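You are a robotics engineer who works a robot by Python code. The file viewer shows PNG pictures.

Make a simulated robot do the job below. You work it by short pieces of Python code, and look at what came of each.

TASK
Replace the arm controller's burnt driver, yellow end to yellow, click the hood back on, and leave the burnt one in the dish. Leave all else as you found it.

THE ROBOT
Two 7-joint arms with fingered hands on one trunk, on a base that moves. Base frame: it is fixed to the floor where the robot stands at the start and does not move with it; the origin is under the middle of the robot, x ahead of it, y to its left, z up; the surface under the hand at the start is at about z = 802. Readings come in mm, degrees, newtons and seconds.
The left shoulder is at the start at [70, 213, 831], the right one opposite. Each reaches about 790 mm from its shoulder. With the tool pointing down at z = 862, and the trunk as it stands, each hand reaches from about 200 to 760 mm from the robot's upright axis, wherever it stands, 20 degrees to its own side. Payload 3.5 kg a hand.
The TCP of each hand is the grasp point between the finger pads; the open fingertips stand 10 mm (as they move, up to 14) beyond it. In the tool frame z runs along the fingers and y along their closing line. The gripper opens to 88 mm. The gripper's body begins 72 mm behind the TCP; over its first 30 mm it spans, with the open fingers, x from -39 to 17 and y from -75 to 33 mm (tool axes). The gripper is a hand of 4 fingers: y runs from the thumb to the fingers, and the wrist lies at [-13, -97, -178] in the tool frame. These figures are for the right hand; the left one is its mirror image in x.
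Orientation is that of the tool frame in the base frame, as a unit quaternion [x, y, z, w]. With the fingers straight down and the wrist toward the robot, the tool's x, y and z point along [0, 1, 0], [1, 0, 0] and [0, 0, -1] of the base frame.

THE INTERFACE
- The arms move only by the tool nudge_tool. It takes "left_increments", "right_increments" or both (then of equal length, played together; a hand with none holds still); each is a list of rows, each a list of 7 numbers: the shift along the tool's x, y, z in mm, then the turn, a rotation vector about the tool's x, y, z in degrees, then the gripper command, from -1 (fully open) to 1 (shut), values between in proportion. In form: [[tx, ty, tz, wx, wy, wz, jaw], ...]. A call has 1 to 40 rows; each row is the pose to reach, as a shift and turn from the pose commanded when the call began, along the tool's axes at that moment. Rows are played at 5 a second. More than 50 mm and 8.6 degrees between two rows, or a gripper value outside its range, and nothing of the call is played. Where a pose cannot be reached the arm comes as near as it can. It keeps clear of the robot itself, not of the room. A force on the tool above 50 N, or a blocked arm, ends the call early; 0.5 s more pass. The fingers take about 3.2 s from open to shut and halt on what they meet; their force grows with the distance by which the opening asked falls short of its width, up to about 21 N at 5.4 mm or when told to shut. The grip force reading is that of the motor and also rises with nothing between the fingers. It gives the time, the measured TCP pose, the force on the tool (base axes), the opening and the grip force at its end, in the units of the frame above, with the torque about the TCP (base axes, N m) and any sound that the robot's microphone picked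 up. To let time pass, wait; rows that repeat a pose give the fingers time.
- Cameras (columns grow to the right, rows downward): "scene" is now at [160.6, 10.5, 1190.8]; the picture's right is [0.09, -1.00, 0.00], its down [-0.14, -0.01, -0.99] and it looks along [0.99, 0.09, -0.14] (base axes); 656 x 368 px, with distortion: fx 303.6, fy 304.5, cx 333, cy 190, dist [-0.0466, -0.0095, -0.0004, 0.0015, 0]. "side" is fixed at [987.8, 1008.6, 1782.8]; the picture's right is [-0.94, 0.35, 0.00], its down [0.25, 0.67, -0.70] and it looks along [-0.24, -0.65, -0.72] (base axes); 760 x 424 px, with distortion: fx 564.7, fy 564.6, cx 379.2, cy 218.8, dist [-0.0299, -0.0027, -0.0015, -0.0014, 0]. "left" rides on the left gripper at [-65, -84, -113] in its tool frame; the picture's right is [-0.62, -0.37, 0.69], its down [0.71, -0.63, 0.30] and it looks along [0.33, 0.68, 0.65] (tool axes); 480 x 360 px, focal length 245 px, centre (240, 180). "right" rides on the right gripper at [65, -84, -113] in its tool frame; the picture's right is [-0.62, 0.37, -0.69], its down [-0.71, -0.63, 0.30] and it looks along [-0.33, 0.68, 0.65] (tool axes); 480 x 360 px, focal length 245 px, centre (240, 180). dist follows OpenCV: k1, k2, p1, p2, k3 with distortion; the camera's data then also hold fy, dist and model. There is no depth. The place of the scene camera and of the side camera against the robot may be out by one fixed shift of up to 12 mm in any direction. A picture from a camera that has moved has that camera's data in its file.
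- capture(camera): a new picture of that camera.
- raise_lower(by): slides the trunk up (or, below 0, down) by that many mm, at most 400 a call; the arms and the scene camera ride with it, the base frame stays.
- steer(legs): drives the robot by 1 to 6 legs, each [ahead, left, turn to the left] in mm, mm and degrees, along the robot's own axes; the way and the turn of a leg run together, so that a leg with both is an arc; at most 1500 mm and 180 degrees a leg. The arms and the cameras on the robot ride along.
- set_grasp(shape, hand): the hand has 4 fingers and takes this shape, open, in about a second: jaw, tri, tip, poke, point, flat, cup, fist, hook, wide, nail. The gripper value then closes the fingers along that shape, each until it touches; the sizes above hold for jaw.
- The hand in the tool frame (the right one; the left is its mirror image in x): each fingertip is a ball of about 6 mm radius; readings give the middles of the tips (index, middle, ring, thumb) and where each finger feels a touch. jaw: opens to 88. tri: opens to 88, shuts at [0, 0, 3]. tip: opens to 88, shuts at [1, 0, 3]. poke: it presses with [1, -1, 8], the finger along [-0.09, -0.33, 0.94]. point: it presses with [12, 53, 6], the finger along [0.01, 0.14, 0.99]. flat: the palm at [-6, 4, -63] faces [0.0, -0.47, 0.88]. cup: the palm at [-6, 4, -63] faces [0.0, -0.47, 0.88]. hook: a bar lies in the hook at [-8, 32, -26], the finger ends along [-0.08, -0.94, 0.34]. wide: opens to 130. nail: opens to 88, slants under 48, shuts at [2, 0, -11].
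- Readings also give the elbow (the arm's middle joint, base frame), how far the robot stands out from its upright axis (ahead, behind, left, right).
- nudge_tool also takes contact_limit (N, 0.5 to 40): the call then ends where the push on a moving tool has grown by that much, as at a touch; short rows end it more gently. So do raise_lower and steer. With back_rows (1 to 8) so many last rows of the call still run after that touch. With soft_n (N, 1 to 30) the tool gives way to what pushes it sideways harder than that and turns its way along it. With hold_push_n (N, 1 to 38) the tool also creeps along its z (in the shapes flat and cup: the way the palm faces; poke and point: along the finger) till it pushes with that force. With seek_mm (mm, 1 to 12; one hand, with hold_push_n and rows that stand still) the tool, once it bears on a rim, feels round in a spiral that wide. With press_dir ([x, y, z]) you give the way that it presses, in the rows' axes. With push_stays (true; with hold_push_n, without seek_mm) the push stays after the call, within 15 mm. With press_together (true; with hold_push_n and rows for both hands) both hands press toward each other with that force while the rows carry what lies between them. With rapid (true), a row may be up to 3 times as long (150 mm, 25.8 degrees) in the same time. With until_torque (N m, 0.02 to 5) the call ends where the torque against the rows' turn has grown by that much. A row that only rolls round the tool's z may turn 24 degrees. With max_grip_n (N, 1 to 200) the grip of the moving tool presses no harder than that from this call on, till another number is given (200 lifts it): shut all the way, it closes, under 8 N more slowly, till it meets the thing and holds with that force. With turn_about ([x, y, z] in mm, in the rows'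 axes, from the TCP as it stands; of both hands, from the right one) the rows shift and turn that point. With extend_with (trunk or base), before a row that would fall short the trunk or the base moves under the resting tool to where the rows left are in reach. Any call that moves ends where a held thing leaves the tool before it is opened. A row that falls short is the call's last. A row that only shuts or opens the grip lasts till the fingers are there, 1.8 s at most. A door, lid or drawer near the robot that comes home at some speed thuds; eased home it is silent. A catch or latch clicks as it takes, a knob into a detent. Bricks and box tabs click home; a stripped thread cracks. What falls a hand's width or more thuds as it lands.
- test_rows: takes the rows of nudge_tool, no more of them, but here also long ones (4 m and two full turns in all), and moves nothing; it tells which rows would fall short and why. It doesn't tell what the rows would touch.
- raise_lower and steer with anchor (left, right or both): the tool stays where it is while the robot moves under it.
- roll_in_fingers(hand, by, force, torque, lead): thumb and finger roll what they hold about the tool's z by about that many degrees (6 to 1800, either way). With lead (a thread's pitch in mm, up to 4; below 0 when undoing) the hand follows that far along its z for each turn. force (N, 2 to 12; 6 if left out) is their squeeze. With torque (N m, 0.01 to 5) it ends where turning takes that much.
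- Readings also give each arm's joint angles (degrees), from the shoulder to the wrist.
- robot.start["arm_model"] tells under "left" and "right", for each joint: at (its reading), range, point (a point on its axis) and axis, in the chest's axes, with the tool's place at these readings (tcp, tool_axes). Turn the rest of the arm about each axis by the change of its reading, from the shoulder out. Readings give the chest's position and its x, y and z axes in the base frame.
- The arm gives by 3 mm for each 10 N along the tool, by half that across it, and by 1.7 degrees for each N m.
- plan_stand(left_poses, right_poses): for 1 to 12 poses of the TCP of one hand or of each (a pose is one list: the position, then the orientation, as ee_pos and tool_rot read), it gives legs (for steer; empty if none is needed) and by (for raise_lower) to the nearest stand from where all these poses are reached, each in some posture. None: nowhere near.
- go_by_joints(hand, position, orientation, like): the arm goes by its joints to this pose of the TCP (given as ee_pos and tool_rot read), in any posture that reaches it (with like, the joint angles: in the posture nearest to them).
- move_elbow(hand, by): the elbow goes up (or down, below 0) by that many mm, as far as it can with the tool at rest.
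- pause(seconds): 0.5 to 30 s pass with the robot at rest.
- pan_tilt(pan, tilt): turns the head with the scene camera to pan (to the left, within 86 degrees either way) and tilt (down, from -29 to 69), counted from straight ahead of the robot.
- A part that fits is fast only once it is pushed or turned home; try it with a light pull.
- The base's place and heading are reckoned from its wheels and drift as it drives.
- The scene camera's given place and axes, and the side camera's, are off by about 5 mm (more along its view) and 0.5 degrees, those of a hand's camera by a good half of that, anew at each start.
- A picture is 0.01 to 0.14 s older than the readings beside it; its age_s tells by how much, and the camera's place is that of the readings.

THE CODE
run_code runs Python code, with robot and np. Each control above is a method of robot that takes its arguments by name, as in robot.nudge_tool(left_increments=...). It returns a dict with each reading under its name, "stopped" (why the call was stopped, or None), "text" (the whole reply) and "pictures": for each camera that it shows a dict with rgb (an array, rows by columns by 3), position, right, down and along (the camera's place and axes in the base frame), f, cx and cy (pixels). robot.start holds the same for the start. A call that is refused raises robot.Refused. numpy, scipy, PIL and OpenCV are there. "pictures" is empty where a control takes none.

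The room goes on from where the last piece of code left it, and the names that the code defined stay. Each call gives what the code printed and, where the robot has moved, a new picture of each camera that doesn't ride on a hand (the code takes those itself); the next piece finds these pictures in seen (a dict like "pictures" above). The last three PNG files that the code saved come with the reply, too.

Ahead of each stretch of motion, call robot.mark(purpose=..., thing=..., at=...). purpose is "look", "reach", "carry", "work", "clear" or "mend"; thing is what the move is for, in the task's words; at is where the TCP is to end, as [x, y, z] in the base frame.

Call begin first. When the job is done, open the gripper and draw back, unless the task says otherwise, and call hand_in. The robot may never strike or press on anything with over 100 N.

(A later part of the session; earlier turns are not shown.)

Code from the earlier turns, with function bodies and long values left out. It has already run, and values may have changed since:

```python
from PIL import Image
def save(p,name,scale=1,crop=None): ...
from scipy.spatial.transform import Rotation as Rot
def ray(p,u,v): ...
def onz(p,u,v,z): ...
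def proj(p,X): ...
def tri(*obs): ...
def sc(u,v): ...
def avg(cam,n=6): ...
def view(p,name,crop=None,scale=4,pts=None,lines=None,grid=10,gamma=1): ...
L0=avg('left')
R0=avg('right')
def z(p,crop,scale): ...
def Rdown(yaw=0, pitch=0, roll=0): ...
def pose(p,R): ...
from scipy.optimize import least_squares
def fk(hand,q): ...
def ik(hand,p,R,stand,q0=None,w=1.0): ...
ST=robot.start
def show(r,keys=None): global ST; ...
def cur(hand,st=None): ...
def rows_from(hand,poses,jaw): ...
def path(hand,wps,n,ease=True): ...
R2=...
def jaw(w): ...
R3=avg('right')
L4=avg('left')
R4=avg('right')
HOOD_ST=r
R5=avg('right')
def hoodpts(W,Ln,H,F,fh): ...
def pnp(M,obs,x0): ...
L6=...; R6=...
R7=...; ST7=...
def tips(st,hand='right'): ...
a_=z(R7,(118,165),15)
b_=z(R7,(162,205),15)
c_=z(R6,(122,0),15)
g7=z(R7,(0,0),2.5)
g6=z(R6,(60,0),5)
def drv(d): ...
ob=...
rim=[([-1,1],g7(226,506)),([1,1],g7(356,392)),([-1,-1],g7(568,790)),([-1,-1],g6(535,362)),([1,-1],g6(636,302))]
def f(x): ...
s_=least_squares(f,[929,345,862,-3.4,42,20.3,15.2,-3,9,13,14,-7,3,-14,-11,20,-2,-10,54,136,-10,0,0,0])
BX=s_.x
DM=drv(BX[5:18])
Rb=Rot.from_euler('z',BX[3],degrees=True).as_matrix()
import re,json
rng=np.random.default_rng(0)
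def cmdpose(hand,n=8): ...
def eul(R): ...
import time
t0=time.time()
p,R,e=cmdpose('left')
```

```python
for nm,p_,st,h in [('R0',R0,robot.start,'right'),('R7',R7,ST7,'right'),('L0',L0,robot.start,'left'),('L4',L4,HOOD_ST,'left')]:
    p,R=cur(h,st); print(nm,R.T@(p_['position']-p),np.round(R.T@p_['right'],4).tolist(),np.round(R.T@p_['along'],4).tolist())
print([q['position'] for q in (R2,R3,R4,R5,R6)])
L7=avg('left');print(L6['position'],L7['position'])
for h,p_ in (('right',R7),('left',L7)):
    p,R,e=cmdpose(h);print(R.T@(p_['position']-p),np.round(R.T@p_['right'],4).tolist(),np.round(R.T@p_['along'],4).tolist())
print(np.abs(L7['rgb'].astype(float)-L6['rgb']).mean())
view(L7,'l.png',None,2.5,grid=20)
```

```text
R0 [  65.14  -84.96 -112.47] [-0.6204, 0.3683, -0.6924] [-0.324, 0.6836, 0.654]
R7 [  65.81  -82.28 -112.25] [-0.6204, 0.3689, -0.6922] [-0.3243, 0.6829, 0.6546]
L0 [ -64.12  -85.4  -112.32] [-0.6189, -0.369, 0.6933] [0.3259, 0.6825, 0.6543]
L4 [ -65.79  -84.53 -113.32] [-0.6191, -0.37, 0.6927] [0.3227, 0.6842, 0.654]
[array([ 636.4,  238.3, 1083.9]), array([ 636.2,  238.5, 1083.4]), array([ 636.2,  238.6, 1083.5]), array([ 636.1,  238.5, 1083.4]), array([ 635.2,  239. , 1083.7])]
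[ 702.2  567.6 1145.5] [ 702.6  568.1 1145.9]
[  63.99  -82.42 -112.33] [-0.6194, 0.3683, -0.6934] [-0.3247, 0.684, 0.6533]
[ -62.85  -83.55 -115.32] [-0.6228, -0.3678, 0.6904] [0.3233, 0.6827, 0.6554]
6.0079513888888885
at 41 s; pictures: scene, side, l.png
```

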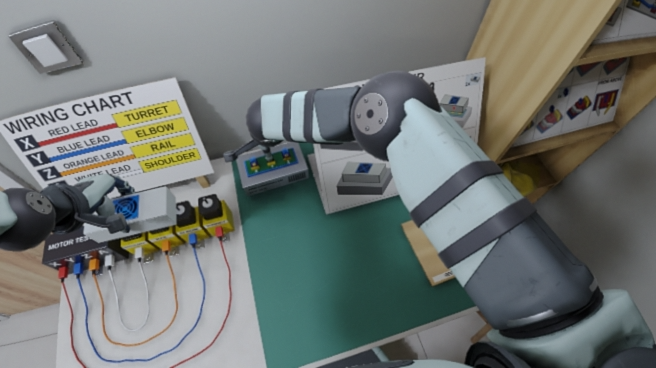

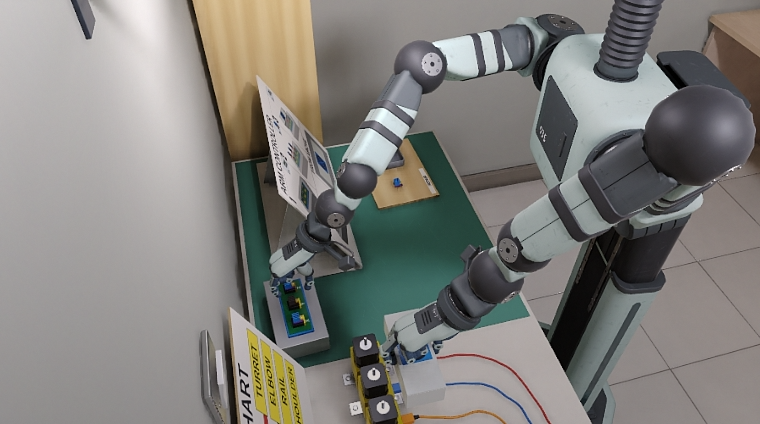

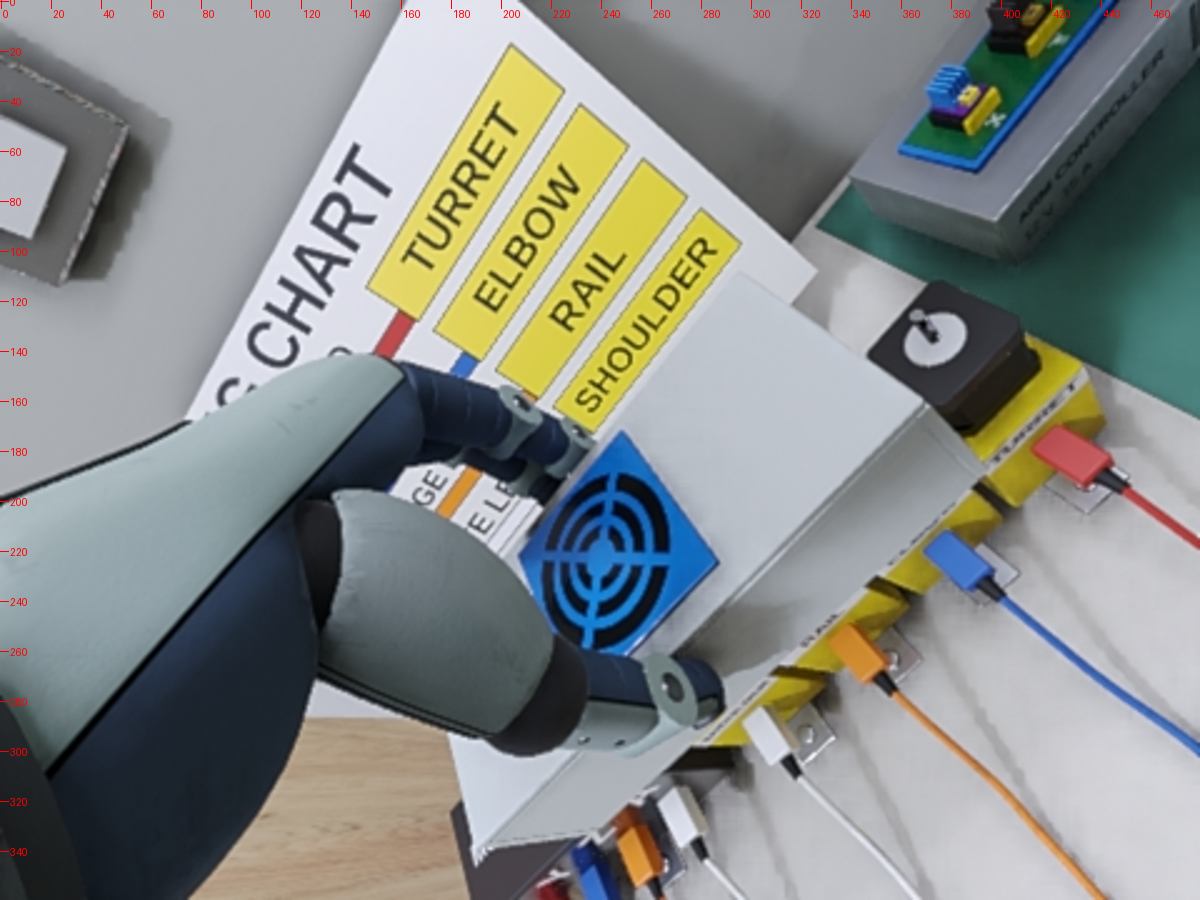

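```python
CAMT={'right':(np.array([65,-84,-113.]),np.array([-0.6200,0.3688,-0.6925]),np.array([-0.3243,0.6833,0.6542])),
      'left':(np.array([-65,-84,-113.]),np.array([-0.6200,-0.3688,0.6925]),np.array([0.3243,0.6833,0.6542]))}
def frame(r,a):
    a=a/np.linalg.norm(a);r=r-a*(r@a);r/=np.linalg.norm(r);return np.stack([r,np.cross(a,r),a],1)
def tcp_of(p,hand):
    t,r,a=CAMT[hand];R=frame(np.array(p['right']),np.array(p['along']))@frame(r,a).T
    return p['position']-R@t,R
cur_read=cur
def cur(hand,st=None):
    if st is not None: return cur_read(hand,st)
    return tcp_of(robot.capture(camera=hand)['pictures'][hand],hand)
def boxlines(o,R,x0,x1,y0,y1,z0,z1):
    P_=lambda *a:o+R@np.array(a);Ls=[]
    for zz in {z0,z1}: Ls+=[(P_(x0,y0,zz),P_(x1,y0,zz)),(P_(x1,y0,zz),P_(x1,y1,zz)),(P_(x1,y1,zz),P_(x0,y1,zz)),(P_(x0,y1,zz),P_(x0,y0,zz))]
    return Ls+[(P_(a,b,z0),P_(a,b,z1)) for a in (x0,x1) for b in (y0,y1)]
def drvlines(o,R,d=None):
    Lp,Wp,ha,hb,Wh,Hh,xp,hp,yc,yd,Wy,zt,zb=BX[5:18]
    return boxlines(o,R,ha,hb,-Wh/2,Wh/2,0,Hh)+boxlines(o,R,-Lp/2,Lp/2,-Wp/2,Wp/2,0,0)
def barlines(o,R):
    Lp,Wp,ha,hb,Wh,Hh,xp,hp,yc,yd,Wy,zt,zb=BX[5:18]
    return boxlines(o,R,yc,yd,-Wy/2,Wy/2,zb,zt)
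print(cur('right')[0])
Rc=Rdown(-3.2)
robot.mark(purpose='reach',thing='burnt driver',at=[936.2,340.7,881])
rp=path('right',[([936,340.8,896],Rc),([936.2,340.7,883],Rc)],7)
r=robot.nudge_tool(right_increments=rows_from('right',rp,np.linspace(jaw(40),jaw(26),7)),contact_limit=5); show(r,['right','sound','lean'])
R8=avg('right',10);ST8=r;p,R=tcp_of(R8,'right');print(p,eul(R))
view(R8,'r.png',(130,140,280,270),8,grid=10,lines=drvlines(BX[:3],Rb)+drvlines(BX[:3]+Rb@[0,BX[4],0],Rb))
view(R8,'r2.png',(132,148,202,213),15,grid=5)
view(R8,'r3.png',(185,190,255,255),15,grid=5,gamma=0.55)
```

```text
[930.81 344.23 909.1 ]
stopped None
right_ee_pos: [934.4, 341.0, 883.9]
right_tool_rot: [0.727, 0.687, 0.0, 0.0]
right_contact_force: [0.8, 0.0, 0.5]
right_torque: [-0.04, -0.01, 0.0]
right_finger_gap: 25.6
right_grip_force: 0.0
right_shape: tip
right_fingertips: [[-0.3, 18.2, 3.6], [-7.7, -2.4, -39.7], [-21.4, -6.3, -46.3], [-0.8, -18.5, 2.5]]
right_joint angles: [96.2, -18.2, 36.7, 53.4, 33.0, 1.1, -14.5]
right_elbow: [629.4, 231.1, 1236.8]
right joints allow a turn about the tool's z of: [10.0, -60.0]
[935.4  340.36 883.44] [ 0.07 -0.01 -3.25]
at 43 s; pictures: scene, side, r.png, r2.png, r3.png
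```

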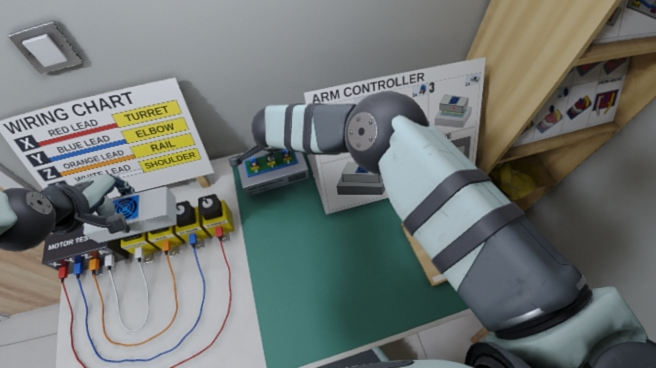

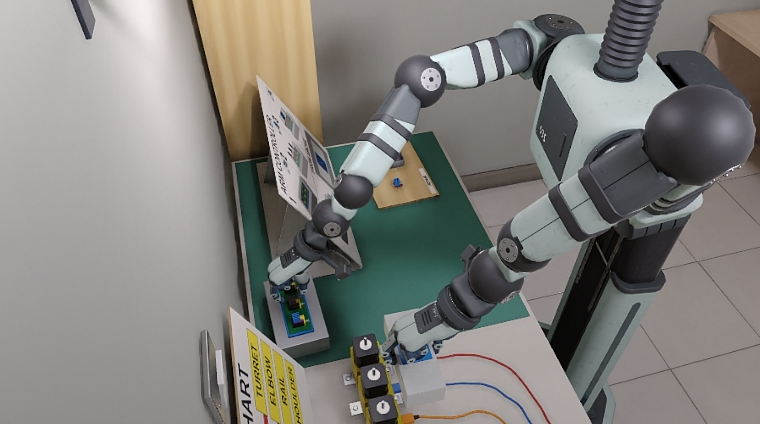

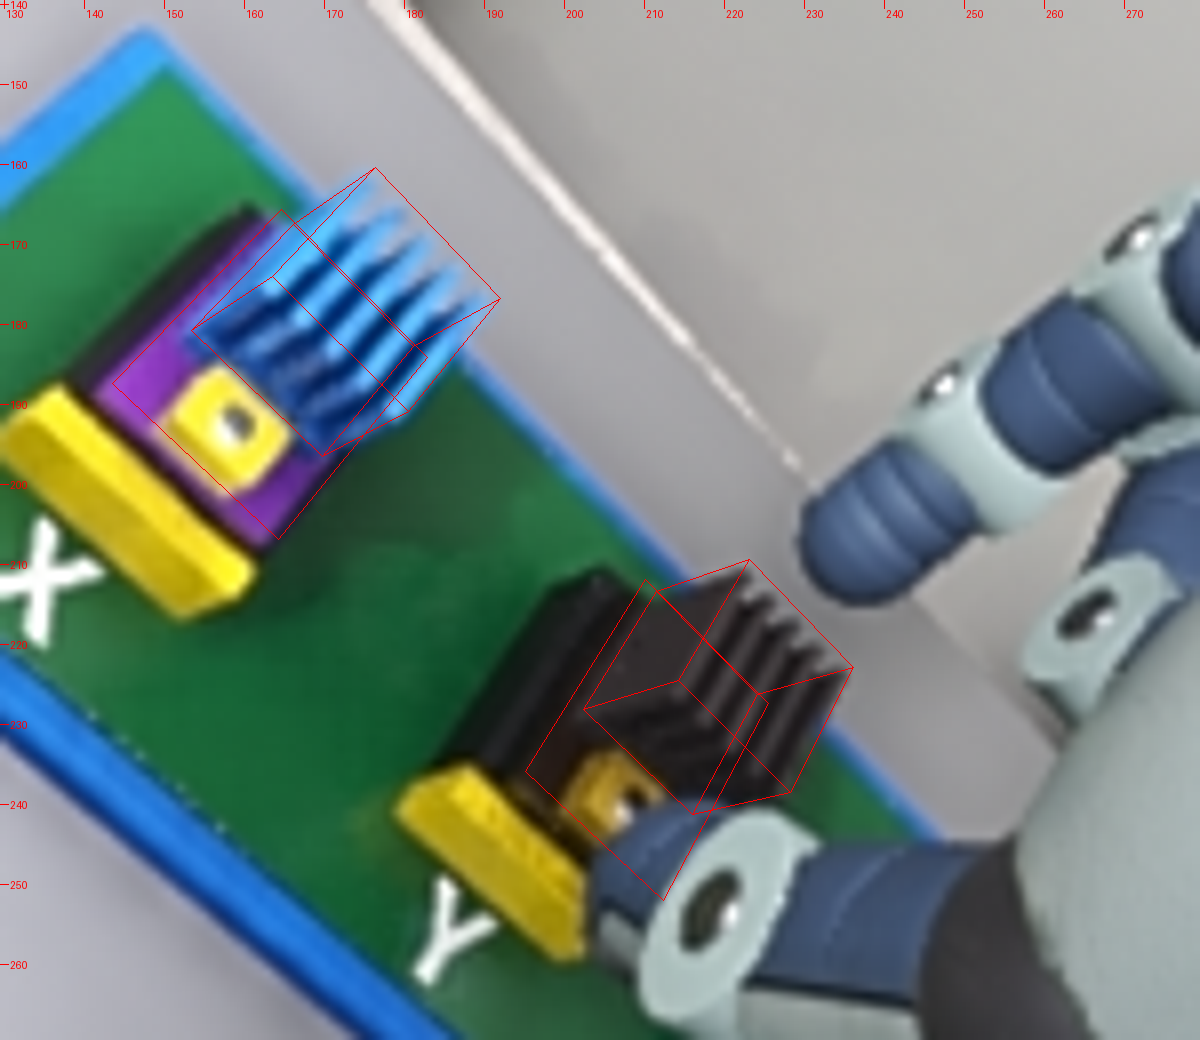

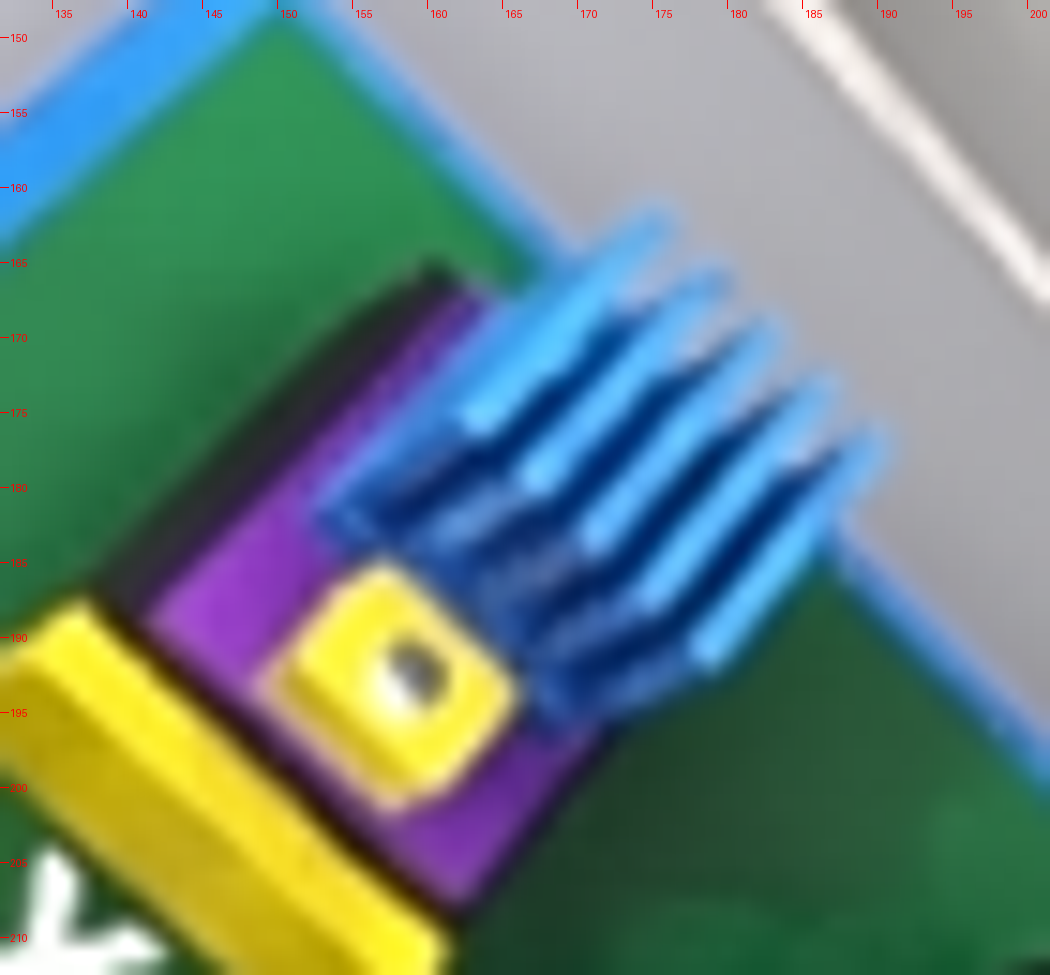

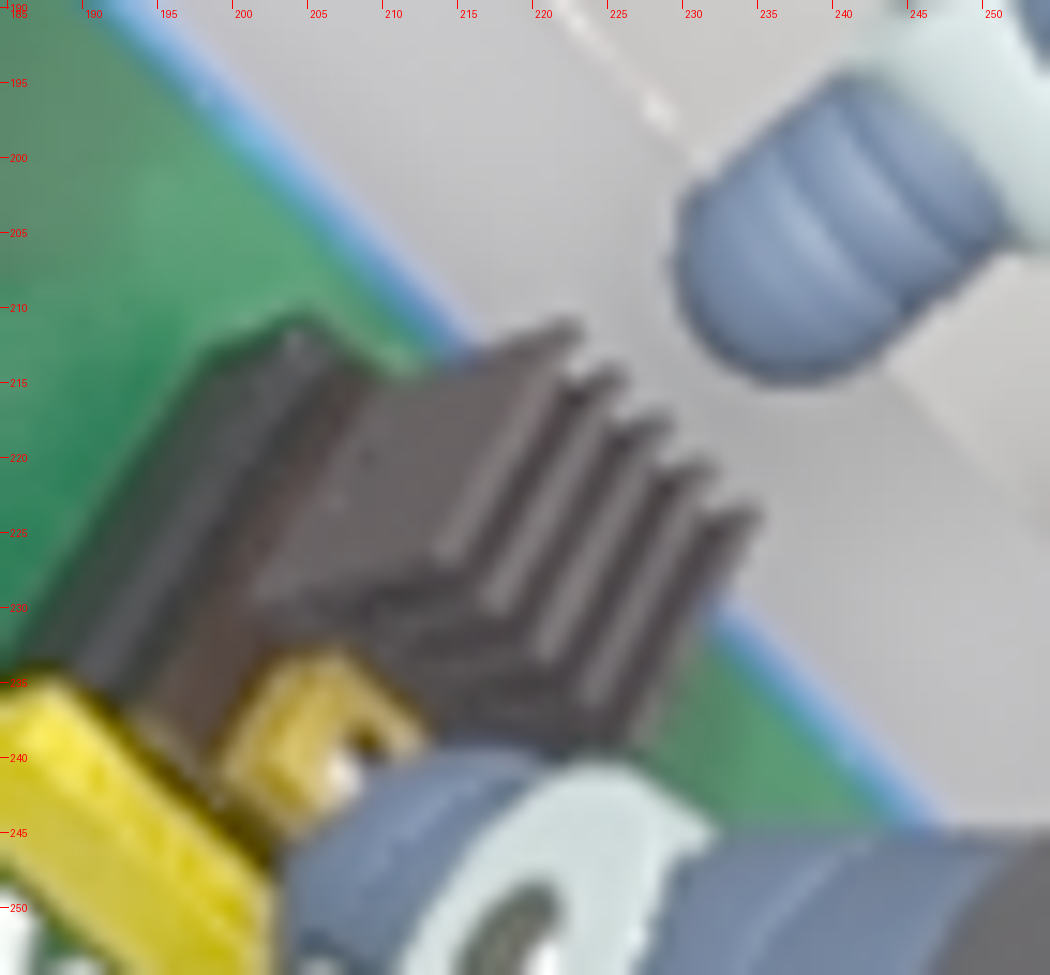

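```python
def circ(p,X,r=6):
    v=X-p['position'];v/=np.linalg.norm(v);a=np.cross(v,[0,0,1.]);a/=np.linalg.norm(a);b=np.cross(v,a)
    t=np.linspace(0,2*np.pi,25);P_=[X+r*(a*np.cos(s)+b*np.sin(s)) for s in t];return list(zip(P_[:-1],P_[1:]))
ims=[]
for p_,tp in [(R0,[5,48.7,2.2]),(R7,[0.5,28.6,3]),(R8,[0.3,18.5,3.3]),(R0,[0,-49.4,1.3]),(R7,[0,-28.8,2.5]),(R8,[0,-18.7,2.8])]:
    p,R=tcp_of(p_,'right');X=p+R@tp;u,v=proj(p_,X)[0]
    view(p_,'/tmp/t.png',(int(u)-18,int(v)-18,int(u)+18,int(v)+18),10,lines=circ(p_,X));ims.append(np.array(Image.open('/tmp/t.png')))
Image.fromarray(np.vstack([np.hstack(ims[:3]),np.hstack(ims[3:])])).save('t.png')
C8=avg('scene',10);L8=avg('left',10)
view(C8,'c.png',(240,130,300,180),16);view(L8,'l.png',(360,0,450,70),11)
```

```text
at 43 s; pictures: t.png, c.png, l.png
```

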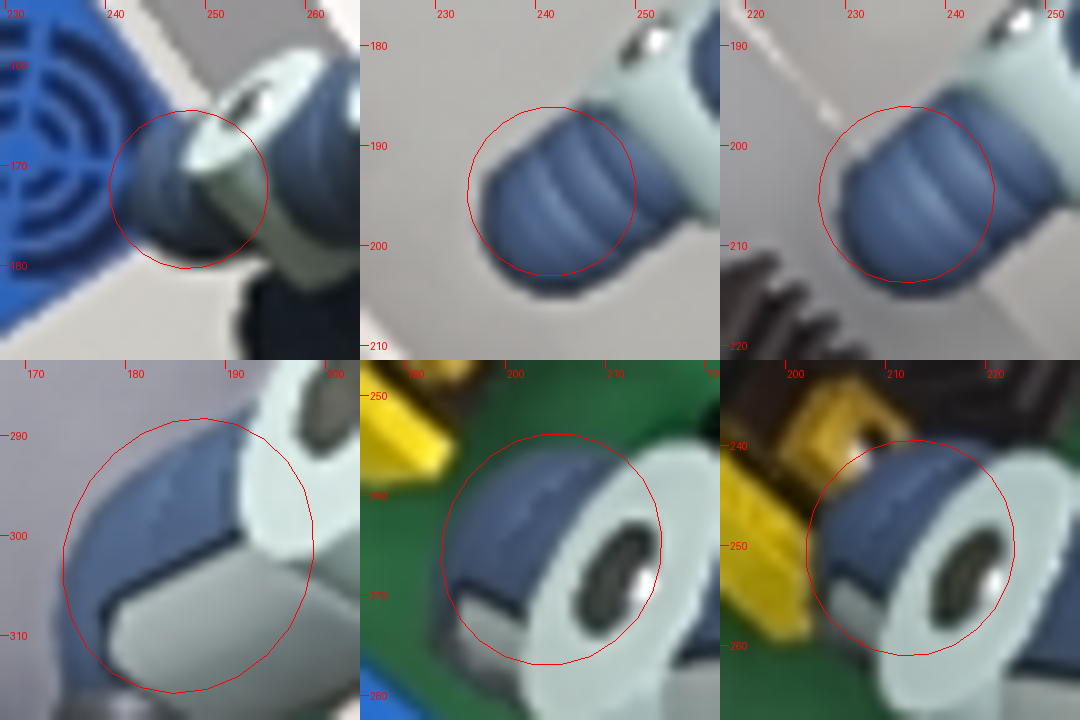

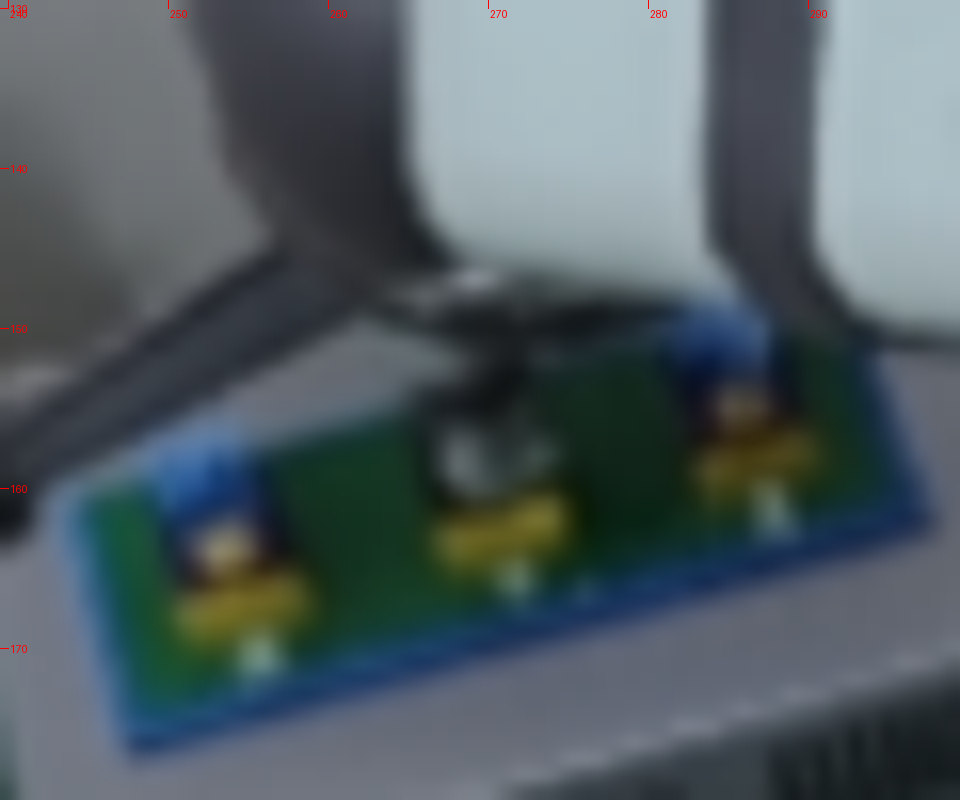

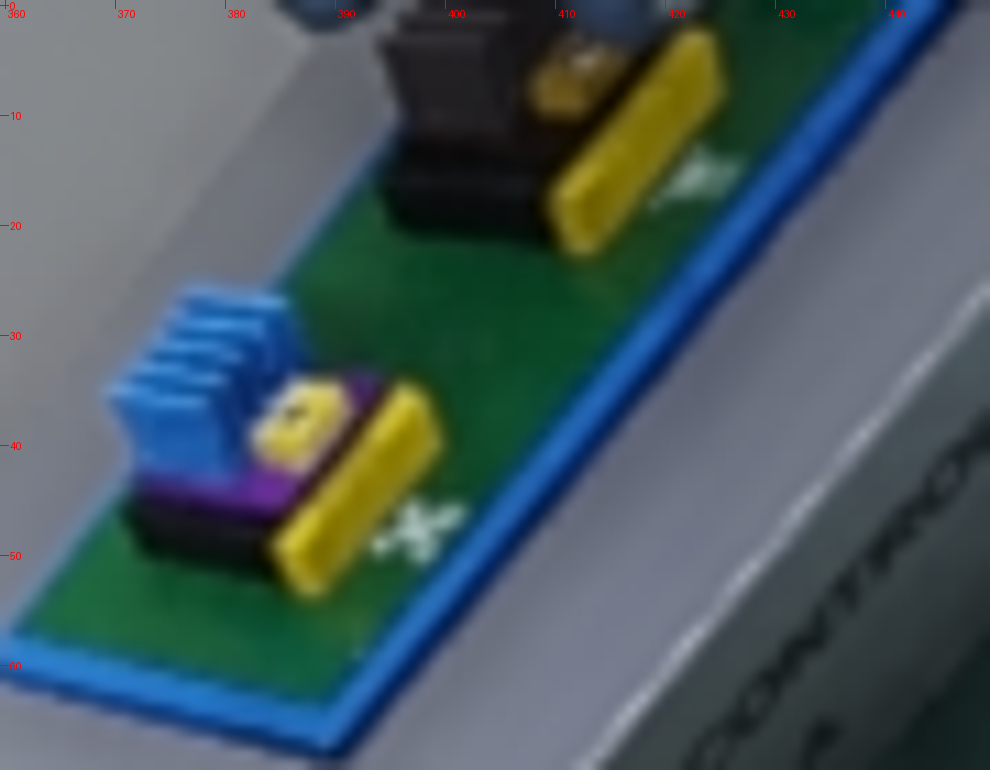

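```python
def W(i,k): return BX[:3]+Rb@(np.array(DM[k] if isinstance(k,str) else k)+[0,i*BX[4],0])
def shifted(p,pairs):
    d=np.array([np.array(o[1:])-proj(p,X)[0] for X,o in pairs]);print(d.round(2).tolist())
    q=dict(p);q['cx']=p['cx']+d[:,0].mean();q['cy']=p['cy']+d[:,1].mean();return q
c=z(C8,(240,130),16);l=z(L8,(360,0),11)
barc=[-11.5,0,-8.5]
C8s=shifted(C8,[(W(1,barc),c(243,608)),(W(0,barc),c(503,535)),(W(-1,barc),c(757,460)),(W(1,[-6.85,0,2.5]),c(225,548)),(W(-1,[-6.85,0,2.5]),c(740,405))])
L8s=shifted(L8,[(W(1,'y_nlb'),l(315,600)),(W(1,'y_nrb'),l(445,437)),(W(0,'y_nlb'),l(590,255)),(W(0,'y_nrb'),l(730,88)),(W(1,'h_fl'),l(103,390)),(W(1,'h_nr'),l(287,290)),(W(0,'h_fl'),l(375,35))])
p,R=tcp_of(R8,'right');TI=p+R@[0.3,18.5,3.3];TT=p+R@[0,-18.7,2.8]
view(C8s,'c.png',(255,140,285,172),30,lines=circ(C8s,TT)+barlines(BX[:3],Rb),gamma=.6,grid=5)
view(L8s,'l.png',(375,0,435,30),18,lines=circ(L8s,TT)+circ(L8s,TI)+barlines(BX[:3],Rb)+drvlines(BX[:3],Rb),gamma=.6,grid=5)
```

```text
[[-4.02, 2.76], [-3.76, 2.79], [-3.63, 2.61], [-3.84, 2.9], [-3.7, 3.09]]
[[-0.24, -0.33], [0.34, -1.0], [0.45, -1.08], [1.18, -1.16], [-0.37, -1.28], [0.32, -1.75], [0.56, -2.17]]
at 43 s; pictures: c.png, l.png
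```

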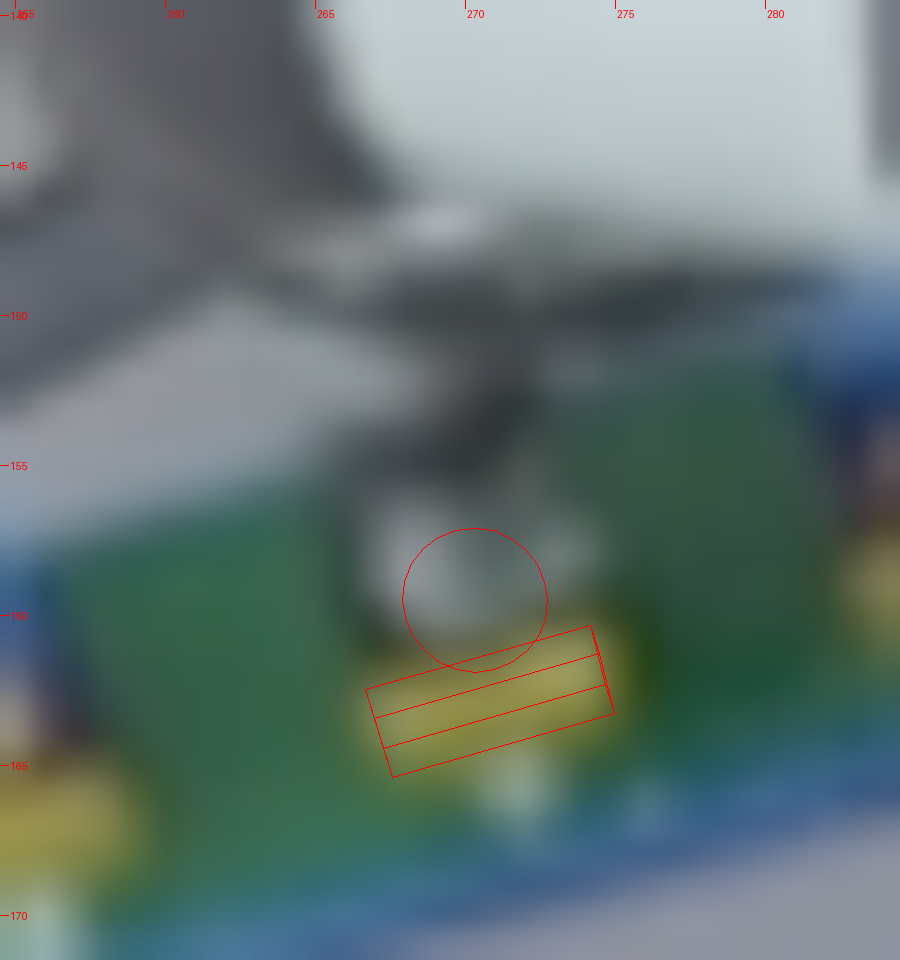

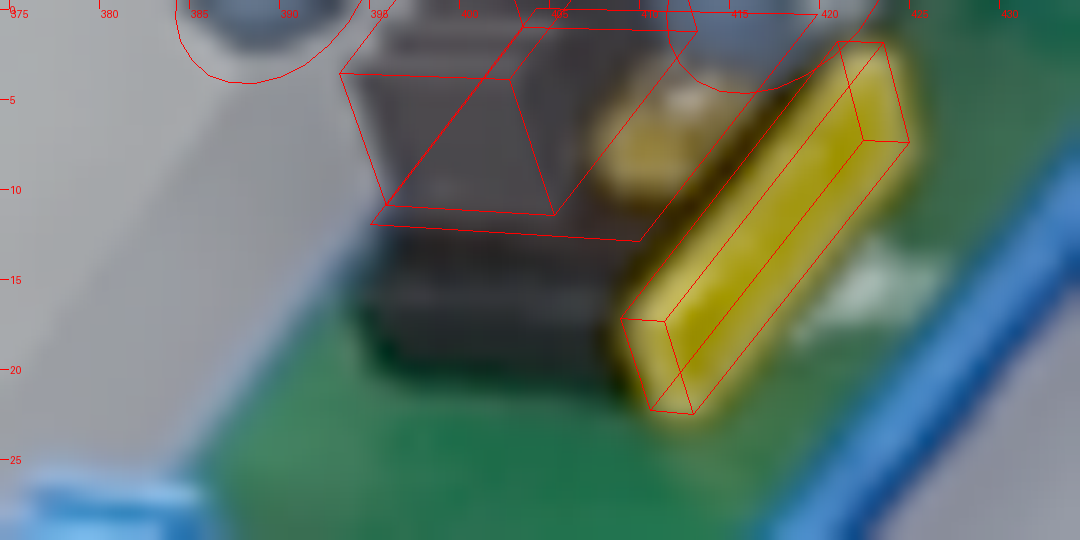

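```python
robot.mark(purpose='reach',thing='burnt driver',at=[935.5,341,879])
ps=[([935.5,341.0,zz],Rc) for zz in (882.6,881.8,881,880.2,879.4,878.7,878.0)]
r=robot.nudge_tool(right_increments=rows_from('right',ps,[jaw(22)]+[jaw(18)]*6),contact_limit=2.5); show(r,['right','sound','lean'])
R9=avg('right',10);p,R=tcp_of(R9,'right');print(p,eul(R))
view(R9,'r.png',(175,180,275,275),10,grid=10,gamma=.6)
L9=avg('left',6);view(L9,'l.png',(375,0,435,30),18,gamma=.6,grid=5)
```

```text
stopped stopped in row 7 (right hand): the force on the tool changed by as much as was asked; the commanded pose now lies on the row's line, as far along as the tool got
right_ee_pos: [934.7, 341.9, 880.9]
right_tool_rot: [0.727, 0.687, 0.0, -0.001]
right_contact_force: [-0.4, -0.5, 2.0]
right_torque: [0.03, 0.02, 0.01]
right_finger_gap: 17.1
right_grip_force: 0.1
right_shape: tip
right_fingertips: [[-0.6, 15.5, 3.0], [-6.7, -2.8, -39.3], [-21.4, -6.3, -46.3], [0.1, -16.0, 2.6]]
right_touch: [-, -, -, [-0.4, -12.8, 7.5]]
right_joint angles: [95.4, -18.7, 36.4, 52.2, 32.9, 0.8, -14.6]
right_elbow: [627.8, 235.8, 1235.2]
right joints allow a turn about the tool's z of: [10.0, -60.0]
stopped in row 7 (right hand): the force on the tool changed by as much as was asked; the commanded pose now lies on the row's line, as far along as the tool got
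[935.49 342.9  881.56] [ 0.13 -0.   -3.18]
at 45 s; pictures: scene, side, r.png, l.png
```

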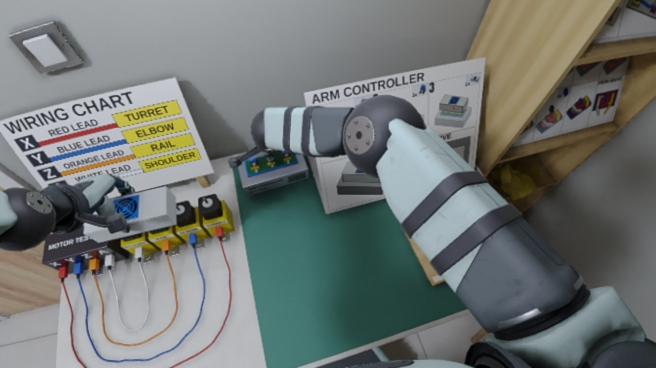

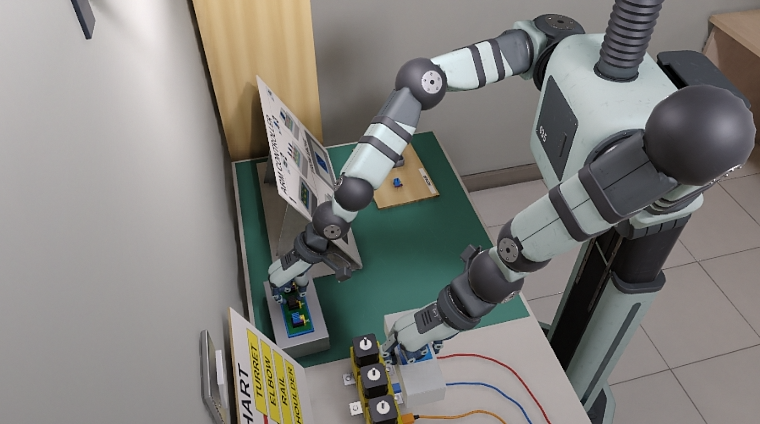

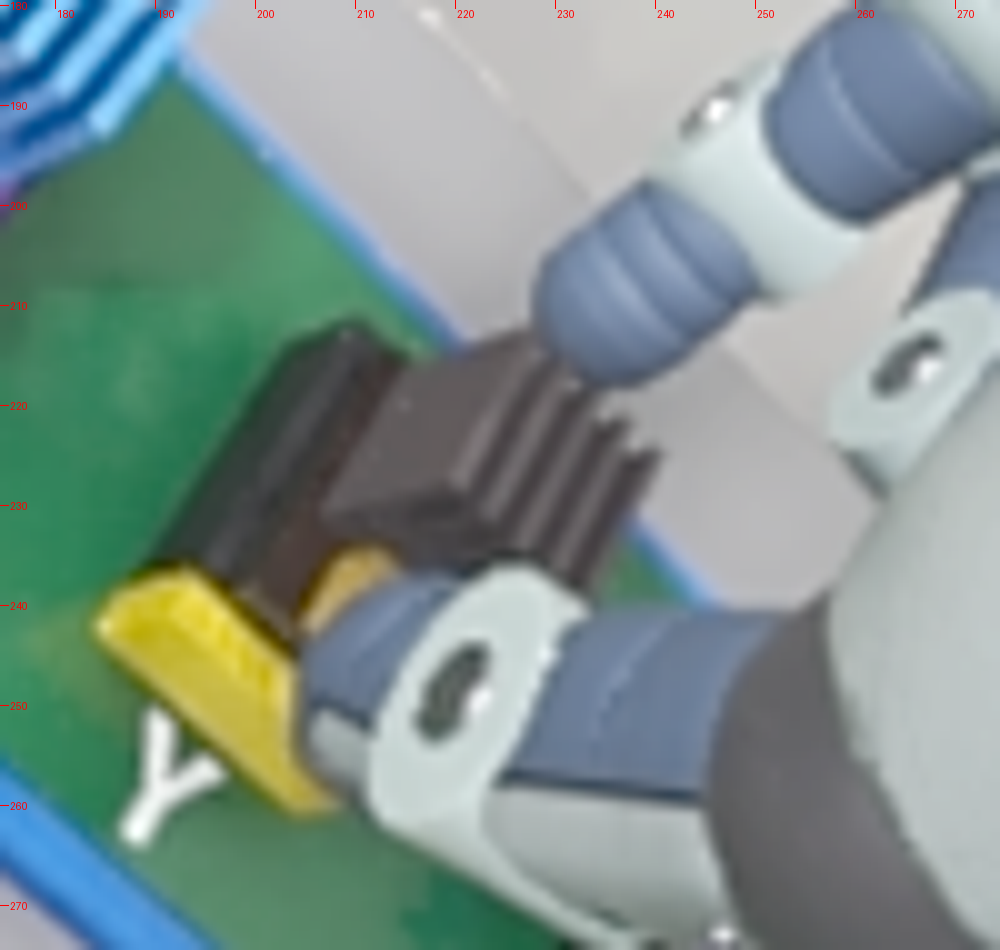

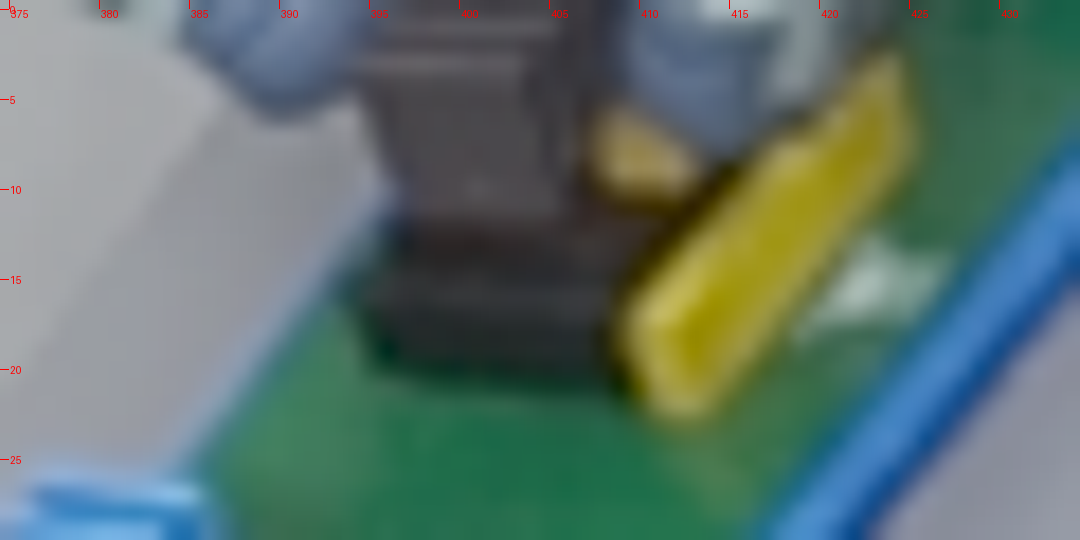

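```python
view(R9,'r0.png',(130,140,280,270),8,grid=10,lines=drvlines(BX[:3],Rb)+drvlines(BX[:3]+Rb@[0,BX[4],0],Rb)+barlines(BX[:3],Rb),gamma=.7)
print(cmdpose('right')[0])
p0,_=cur('right')
ps=[(p0+[0,-1.0,0.6],Rc)]*4
r=robot.nudge_tool(right_increments=rows_from('right',ps,[jaw(17),1,1,1]),max_grip_n=20); show(r,['right','sound','lean'])
R10=avg('right',10);p,R=tcp_of(R10,'right');print(p,eul(R));ST10=r
view(R10,'r.png',(175,180,275,275),10,grid=10,gamma=.6)
L10=avg('left',6);view(L10,'l.png',(375,0,435,30),18,gamma=.6,grid=5)
```

```text
[934.64 342.59 879.08]
stopped None
right_ee_pos: [934.6, 340.2, 880.8]
right_tool_rot: [0.727, 0.687, -0.001, -0.001]
right_contact_force: [1.0, -0.7, 1.2]
right_mean force: [1.13, -0.21, 1.13]
right_torque: [0.03, 0.06, -0.02]
right_finger_gap: 9.1
right_grip_force: 19.9
right_shape: tip
right_fingertips: [[1.2, 7.7, 2.7], [-6.5, -3.1, -46.1], [-21.0, -5.9, -51.7], [0.0, -12.1, 2.4]]
right_touch: [[0.5, 5.6, 3.5], -, -, [0.2, -11.1, 6.4]]
right_joint angles: [95.6, -18.5, 36.4, 52.4, 32.8, 0.8, -14.7]
right_elbow: [625.9, 232.3, 1232.9]
right joints allow a turn about the tool's z of: [10.0, -60.0]
[937.08 339.73 881.  ] [ 0.07  0.02 -3.14]
at 47 s; pictures: scene, side, r0.png, r.png, l.png
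```

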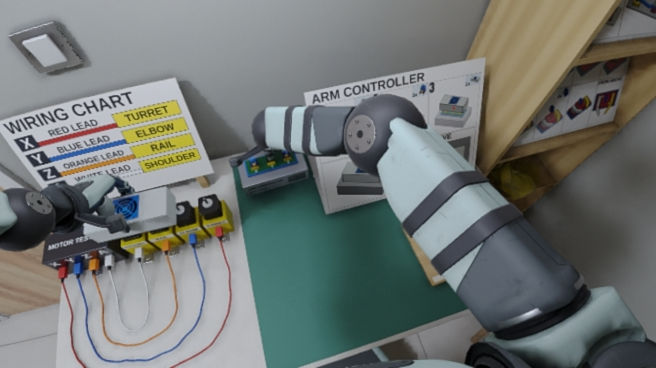

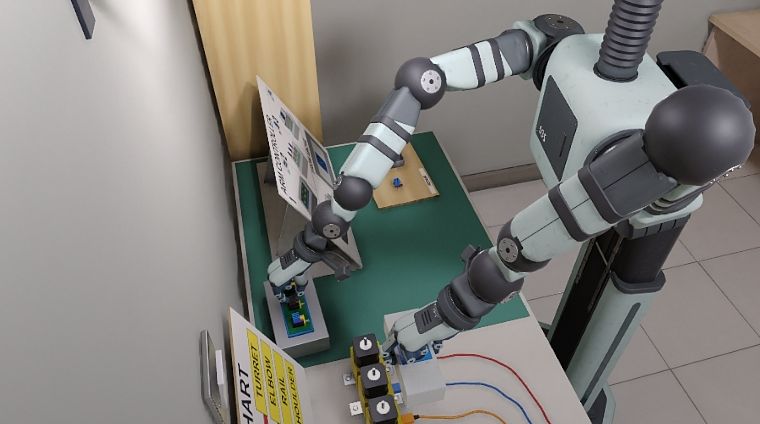

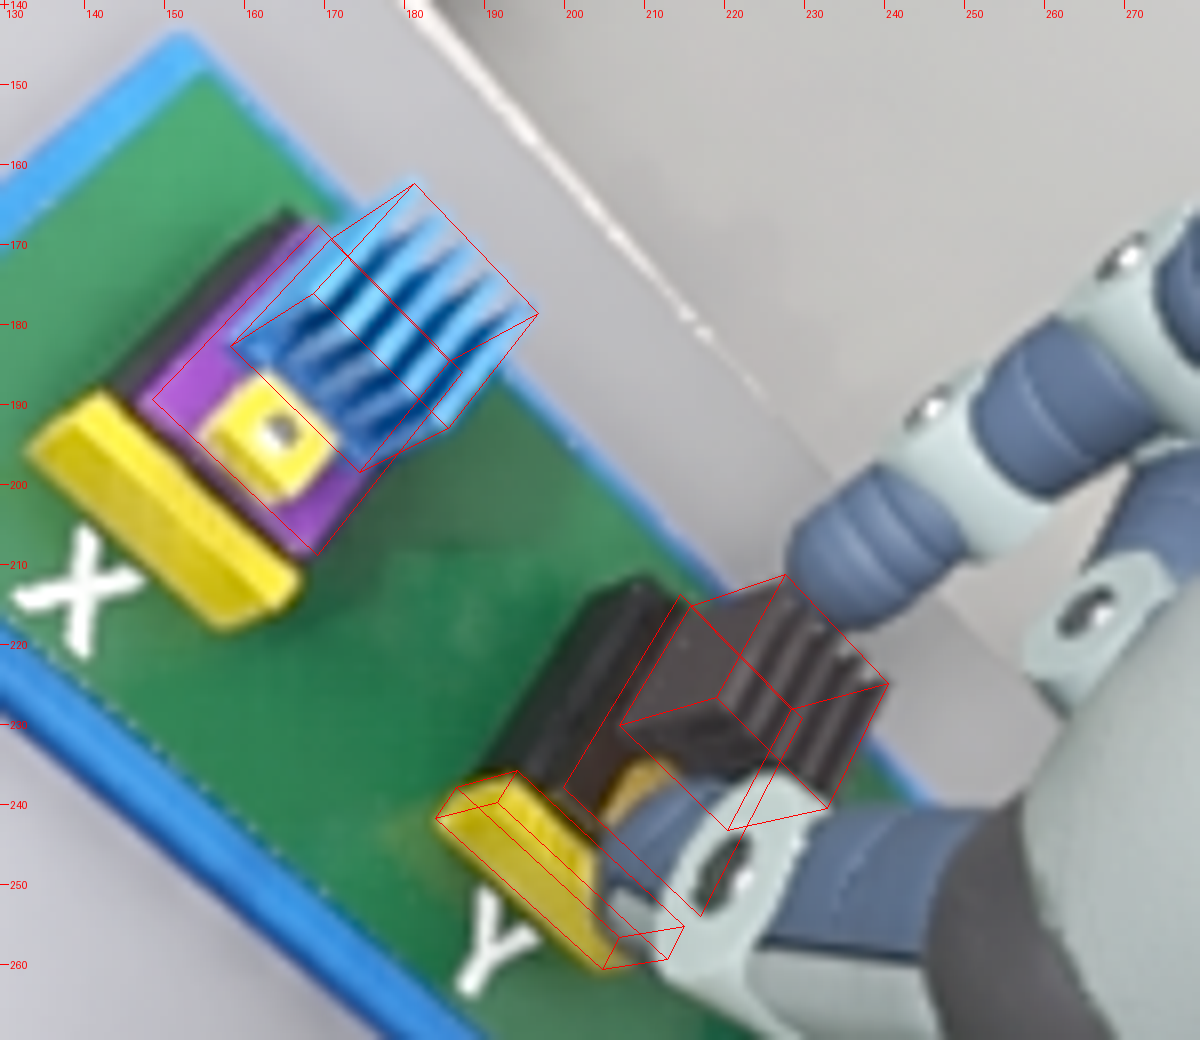

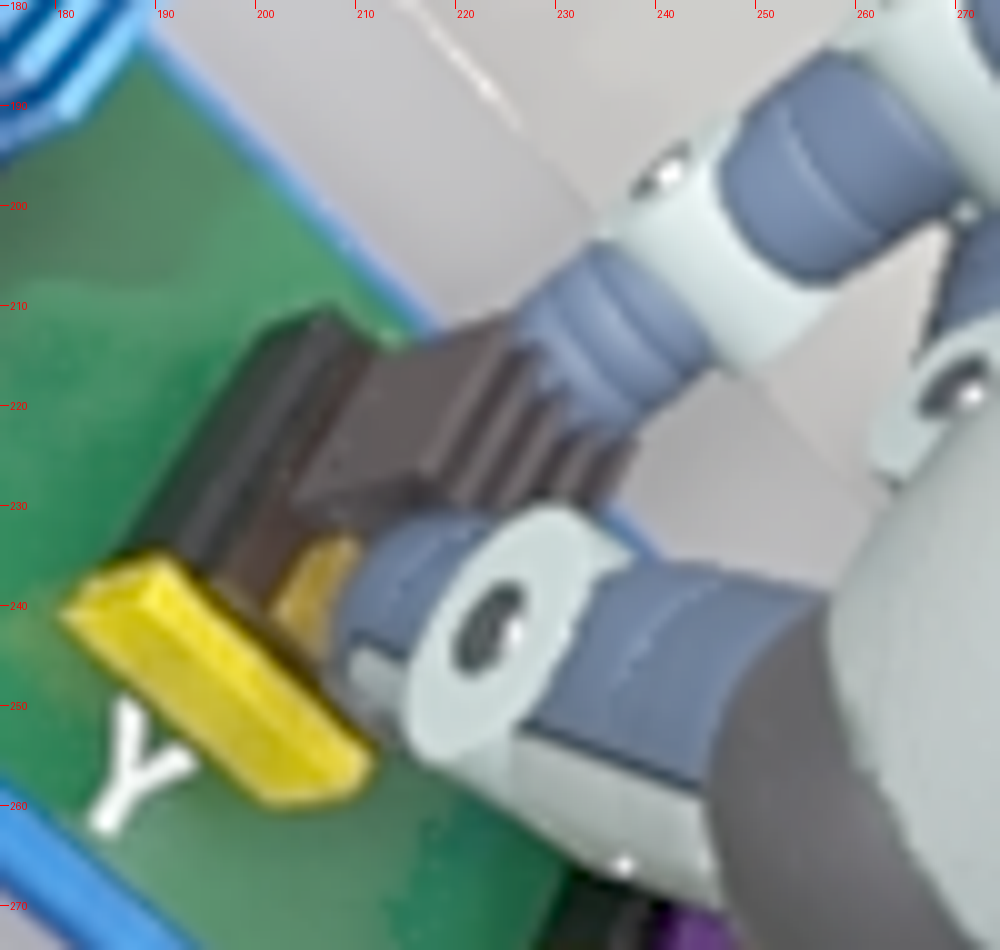

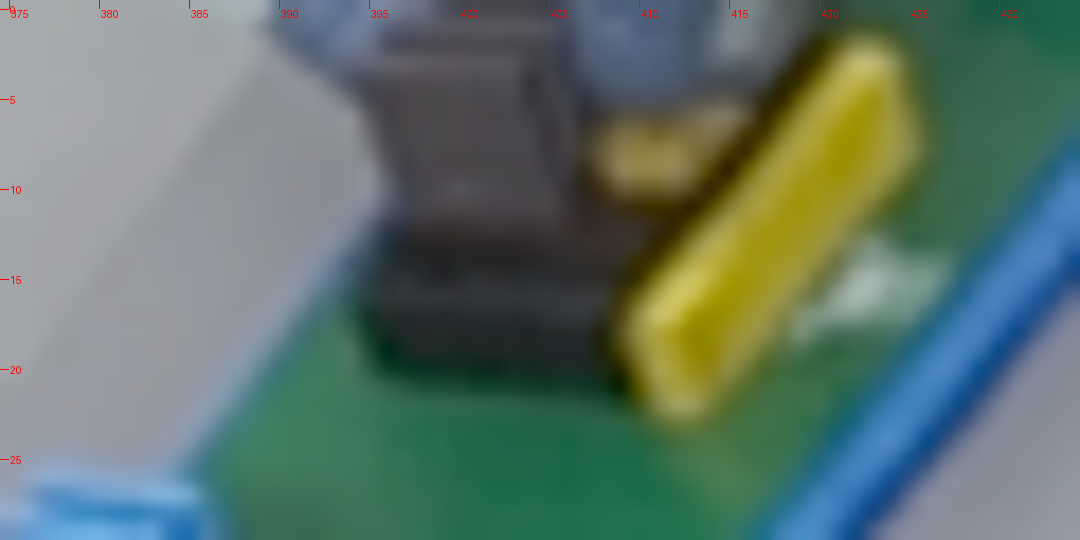

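```python
print(proj(R10,[W(0,'h_fl'),W(0,'y_nlb')]))
robot.mark(purpose='work',thing='burnt driver',at=[935.5,341,900])
r=robot.nudge_tool(right_increments=[[0,0,-d,0,0,0,1] for d in (0.6,1.2,1.8,2.4,3.0,3.6,4.0)]); show(r,['right','sound','lean'])
R11=avg('right',10);p,R=tcp_of(R11,'right');print(p,eul(R))
view(R11,'r.png',(175,180,275,275),10,grid=10,gamma=.6)
L11=avg('left',6);view(L11,'l.png',(375,0,435,30),18,gamma=.6,grid=5)
```

```text
[[224.02 209.84]
 [179.53 240.82]]
stopped None
right_ee_pos: [935.4, 342.1, 884.0]
right_tool_rot: [0.727, 0.686, -0.002, -0.001]
right_contact_force: [0.3, -1.3, 0.0]
right_torque: [-0.03, 0.02, -0.02]
right_finger_gap: 8.8
right_grip_force: 20.3
right_shape: tip
right_fingertips: [[1.5, 7.4, 2.8], [-7.5, -1.1, -49.4], [-20.9, -4.3, -54.9], [0.0, -12.1, 2.4]]
right_touch: [[1.0, 4.6, 2.6], -, -, [0.5, -9.8, 3.6]]
right_joint angles: [96.0, -18.6, 36.6, 52.7, 33.2, 0.6, -14.5]
right_elbow: [628.7, 238.8, 1233.3]
right joints allow a turn about the tool's z of: [10.0, -60.0]
[936.18 340.03 883.85] [-0.16  0.09 -3.25]
at 49 s; pictures: scene, side, r.png, l.png
```

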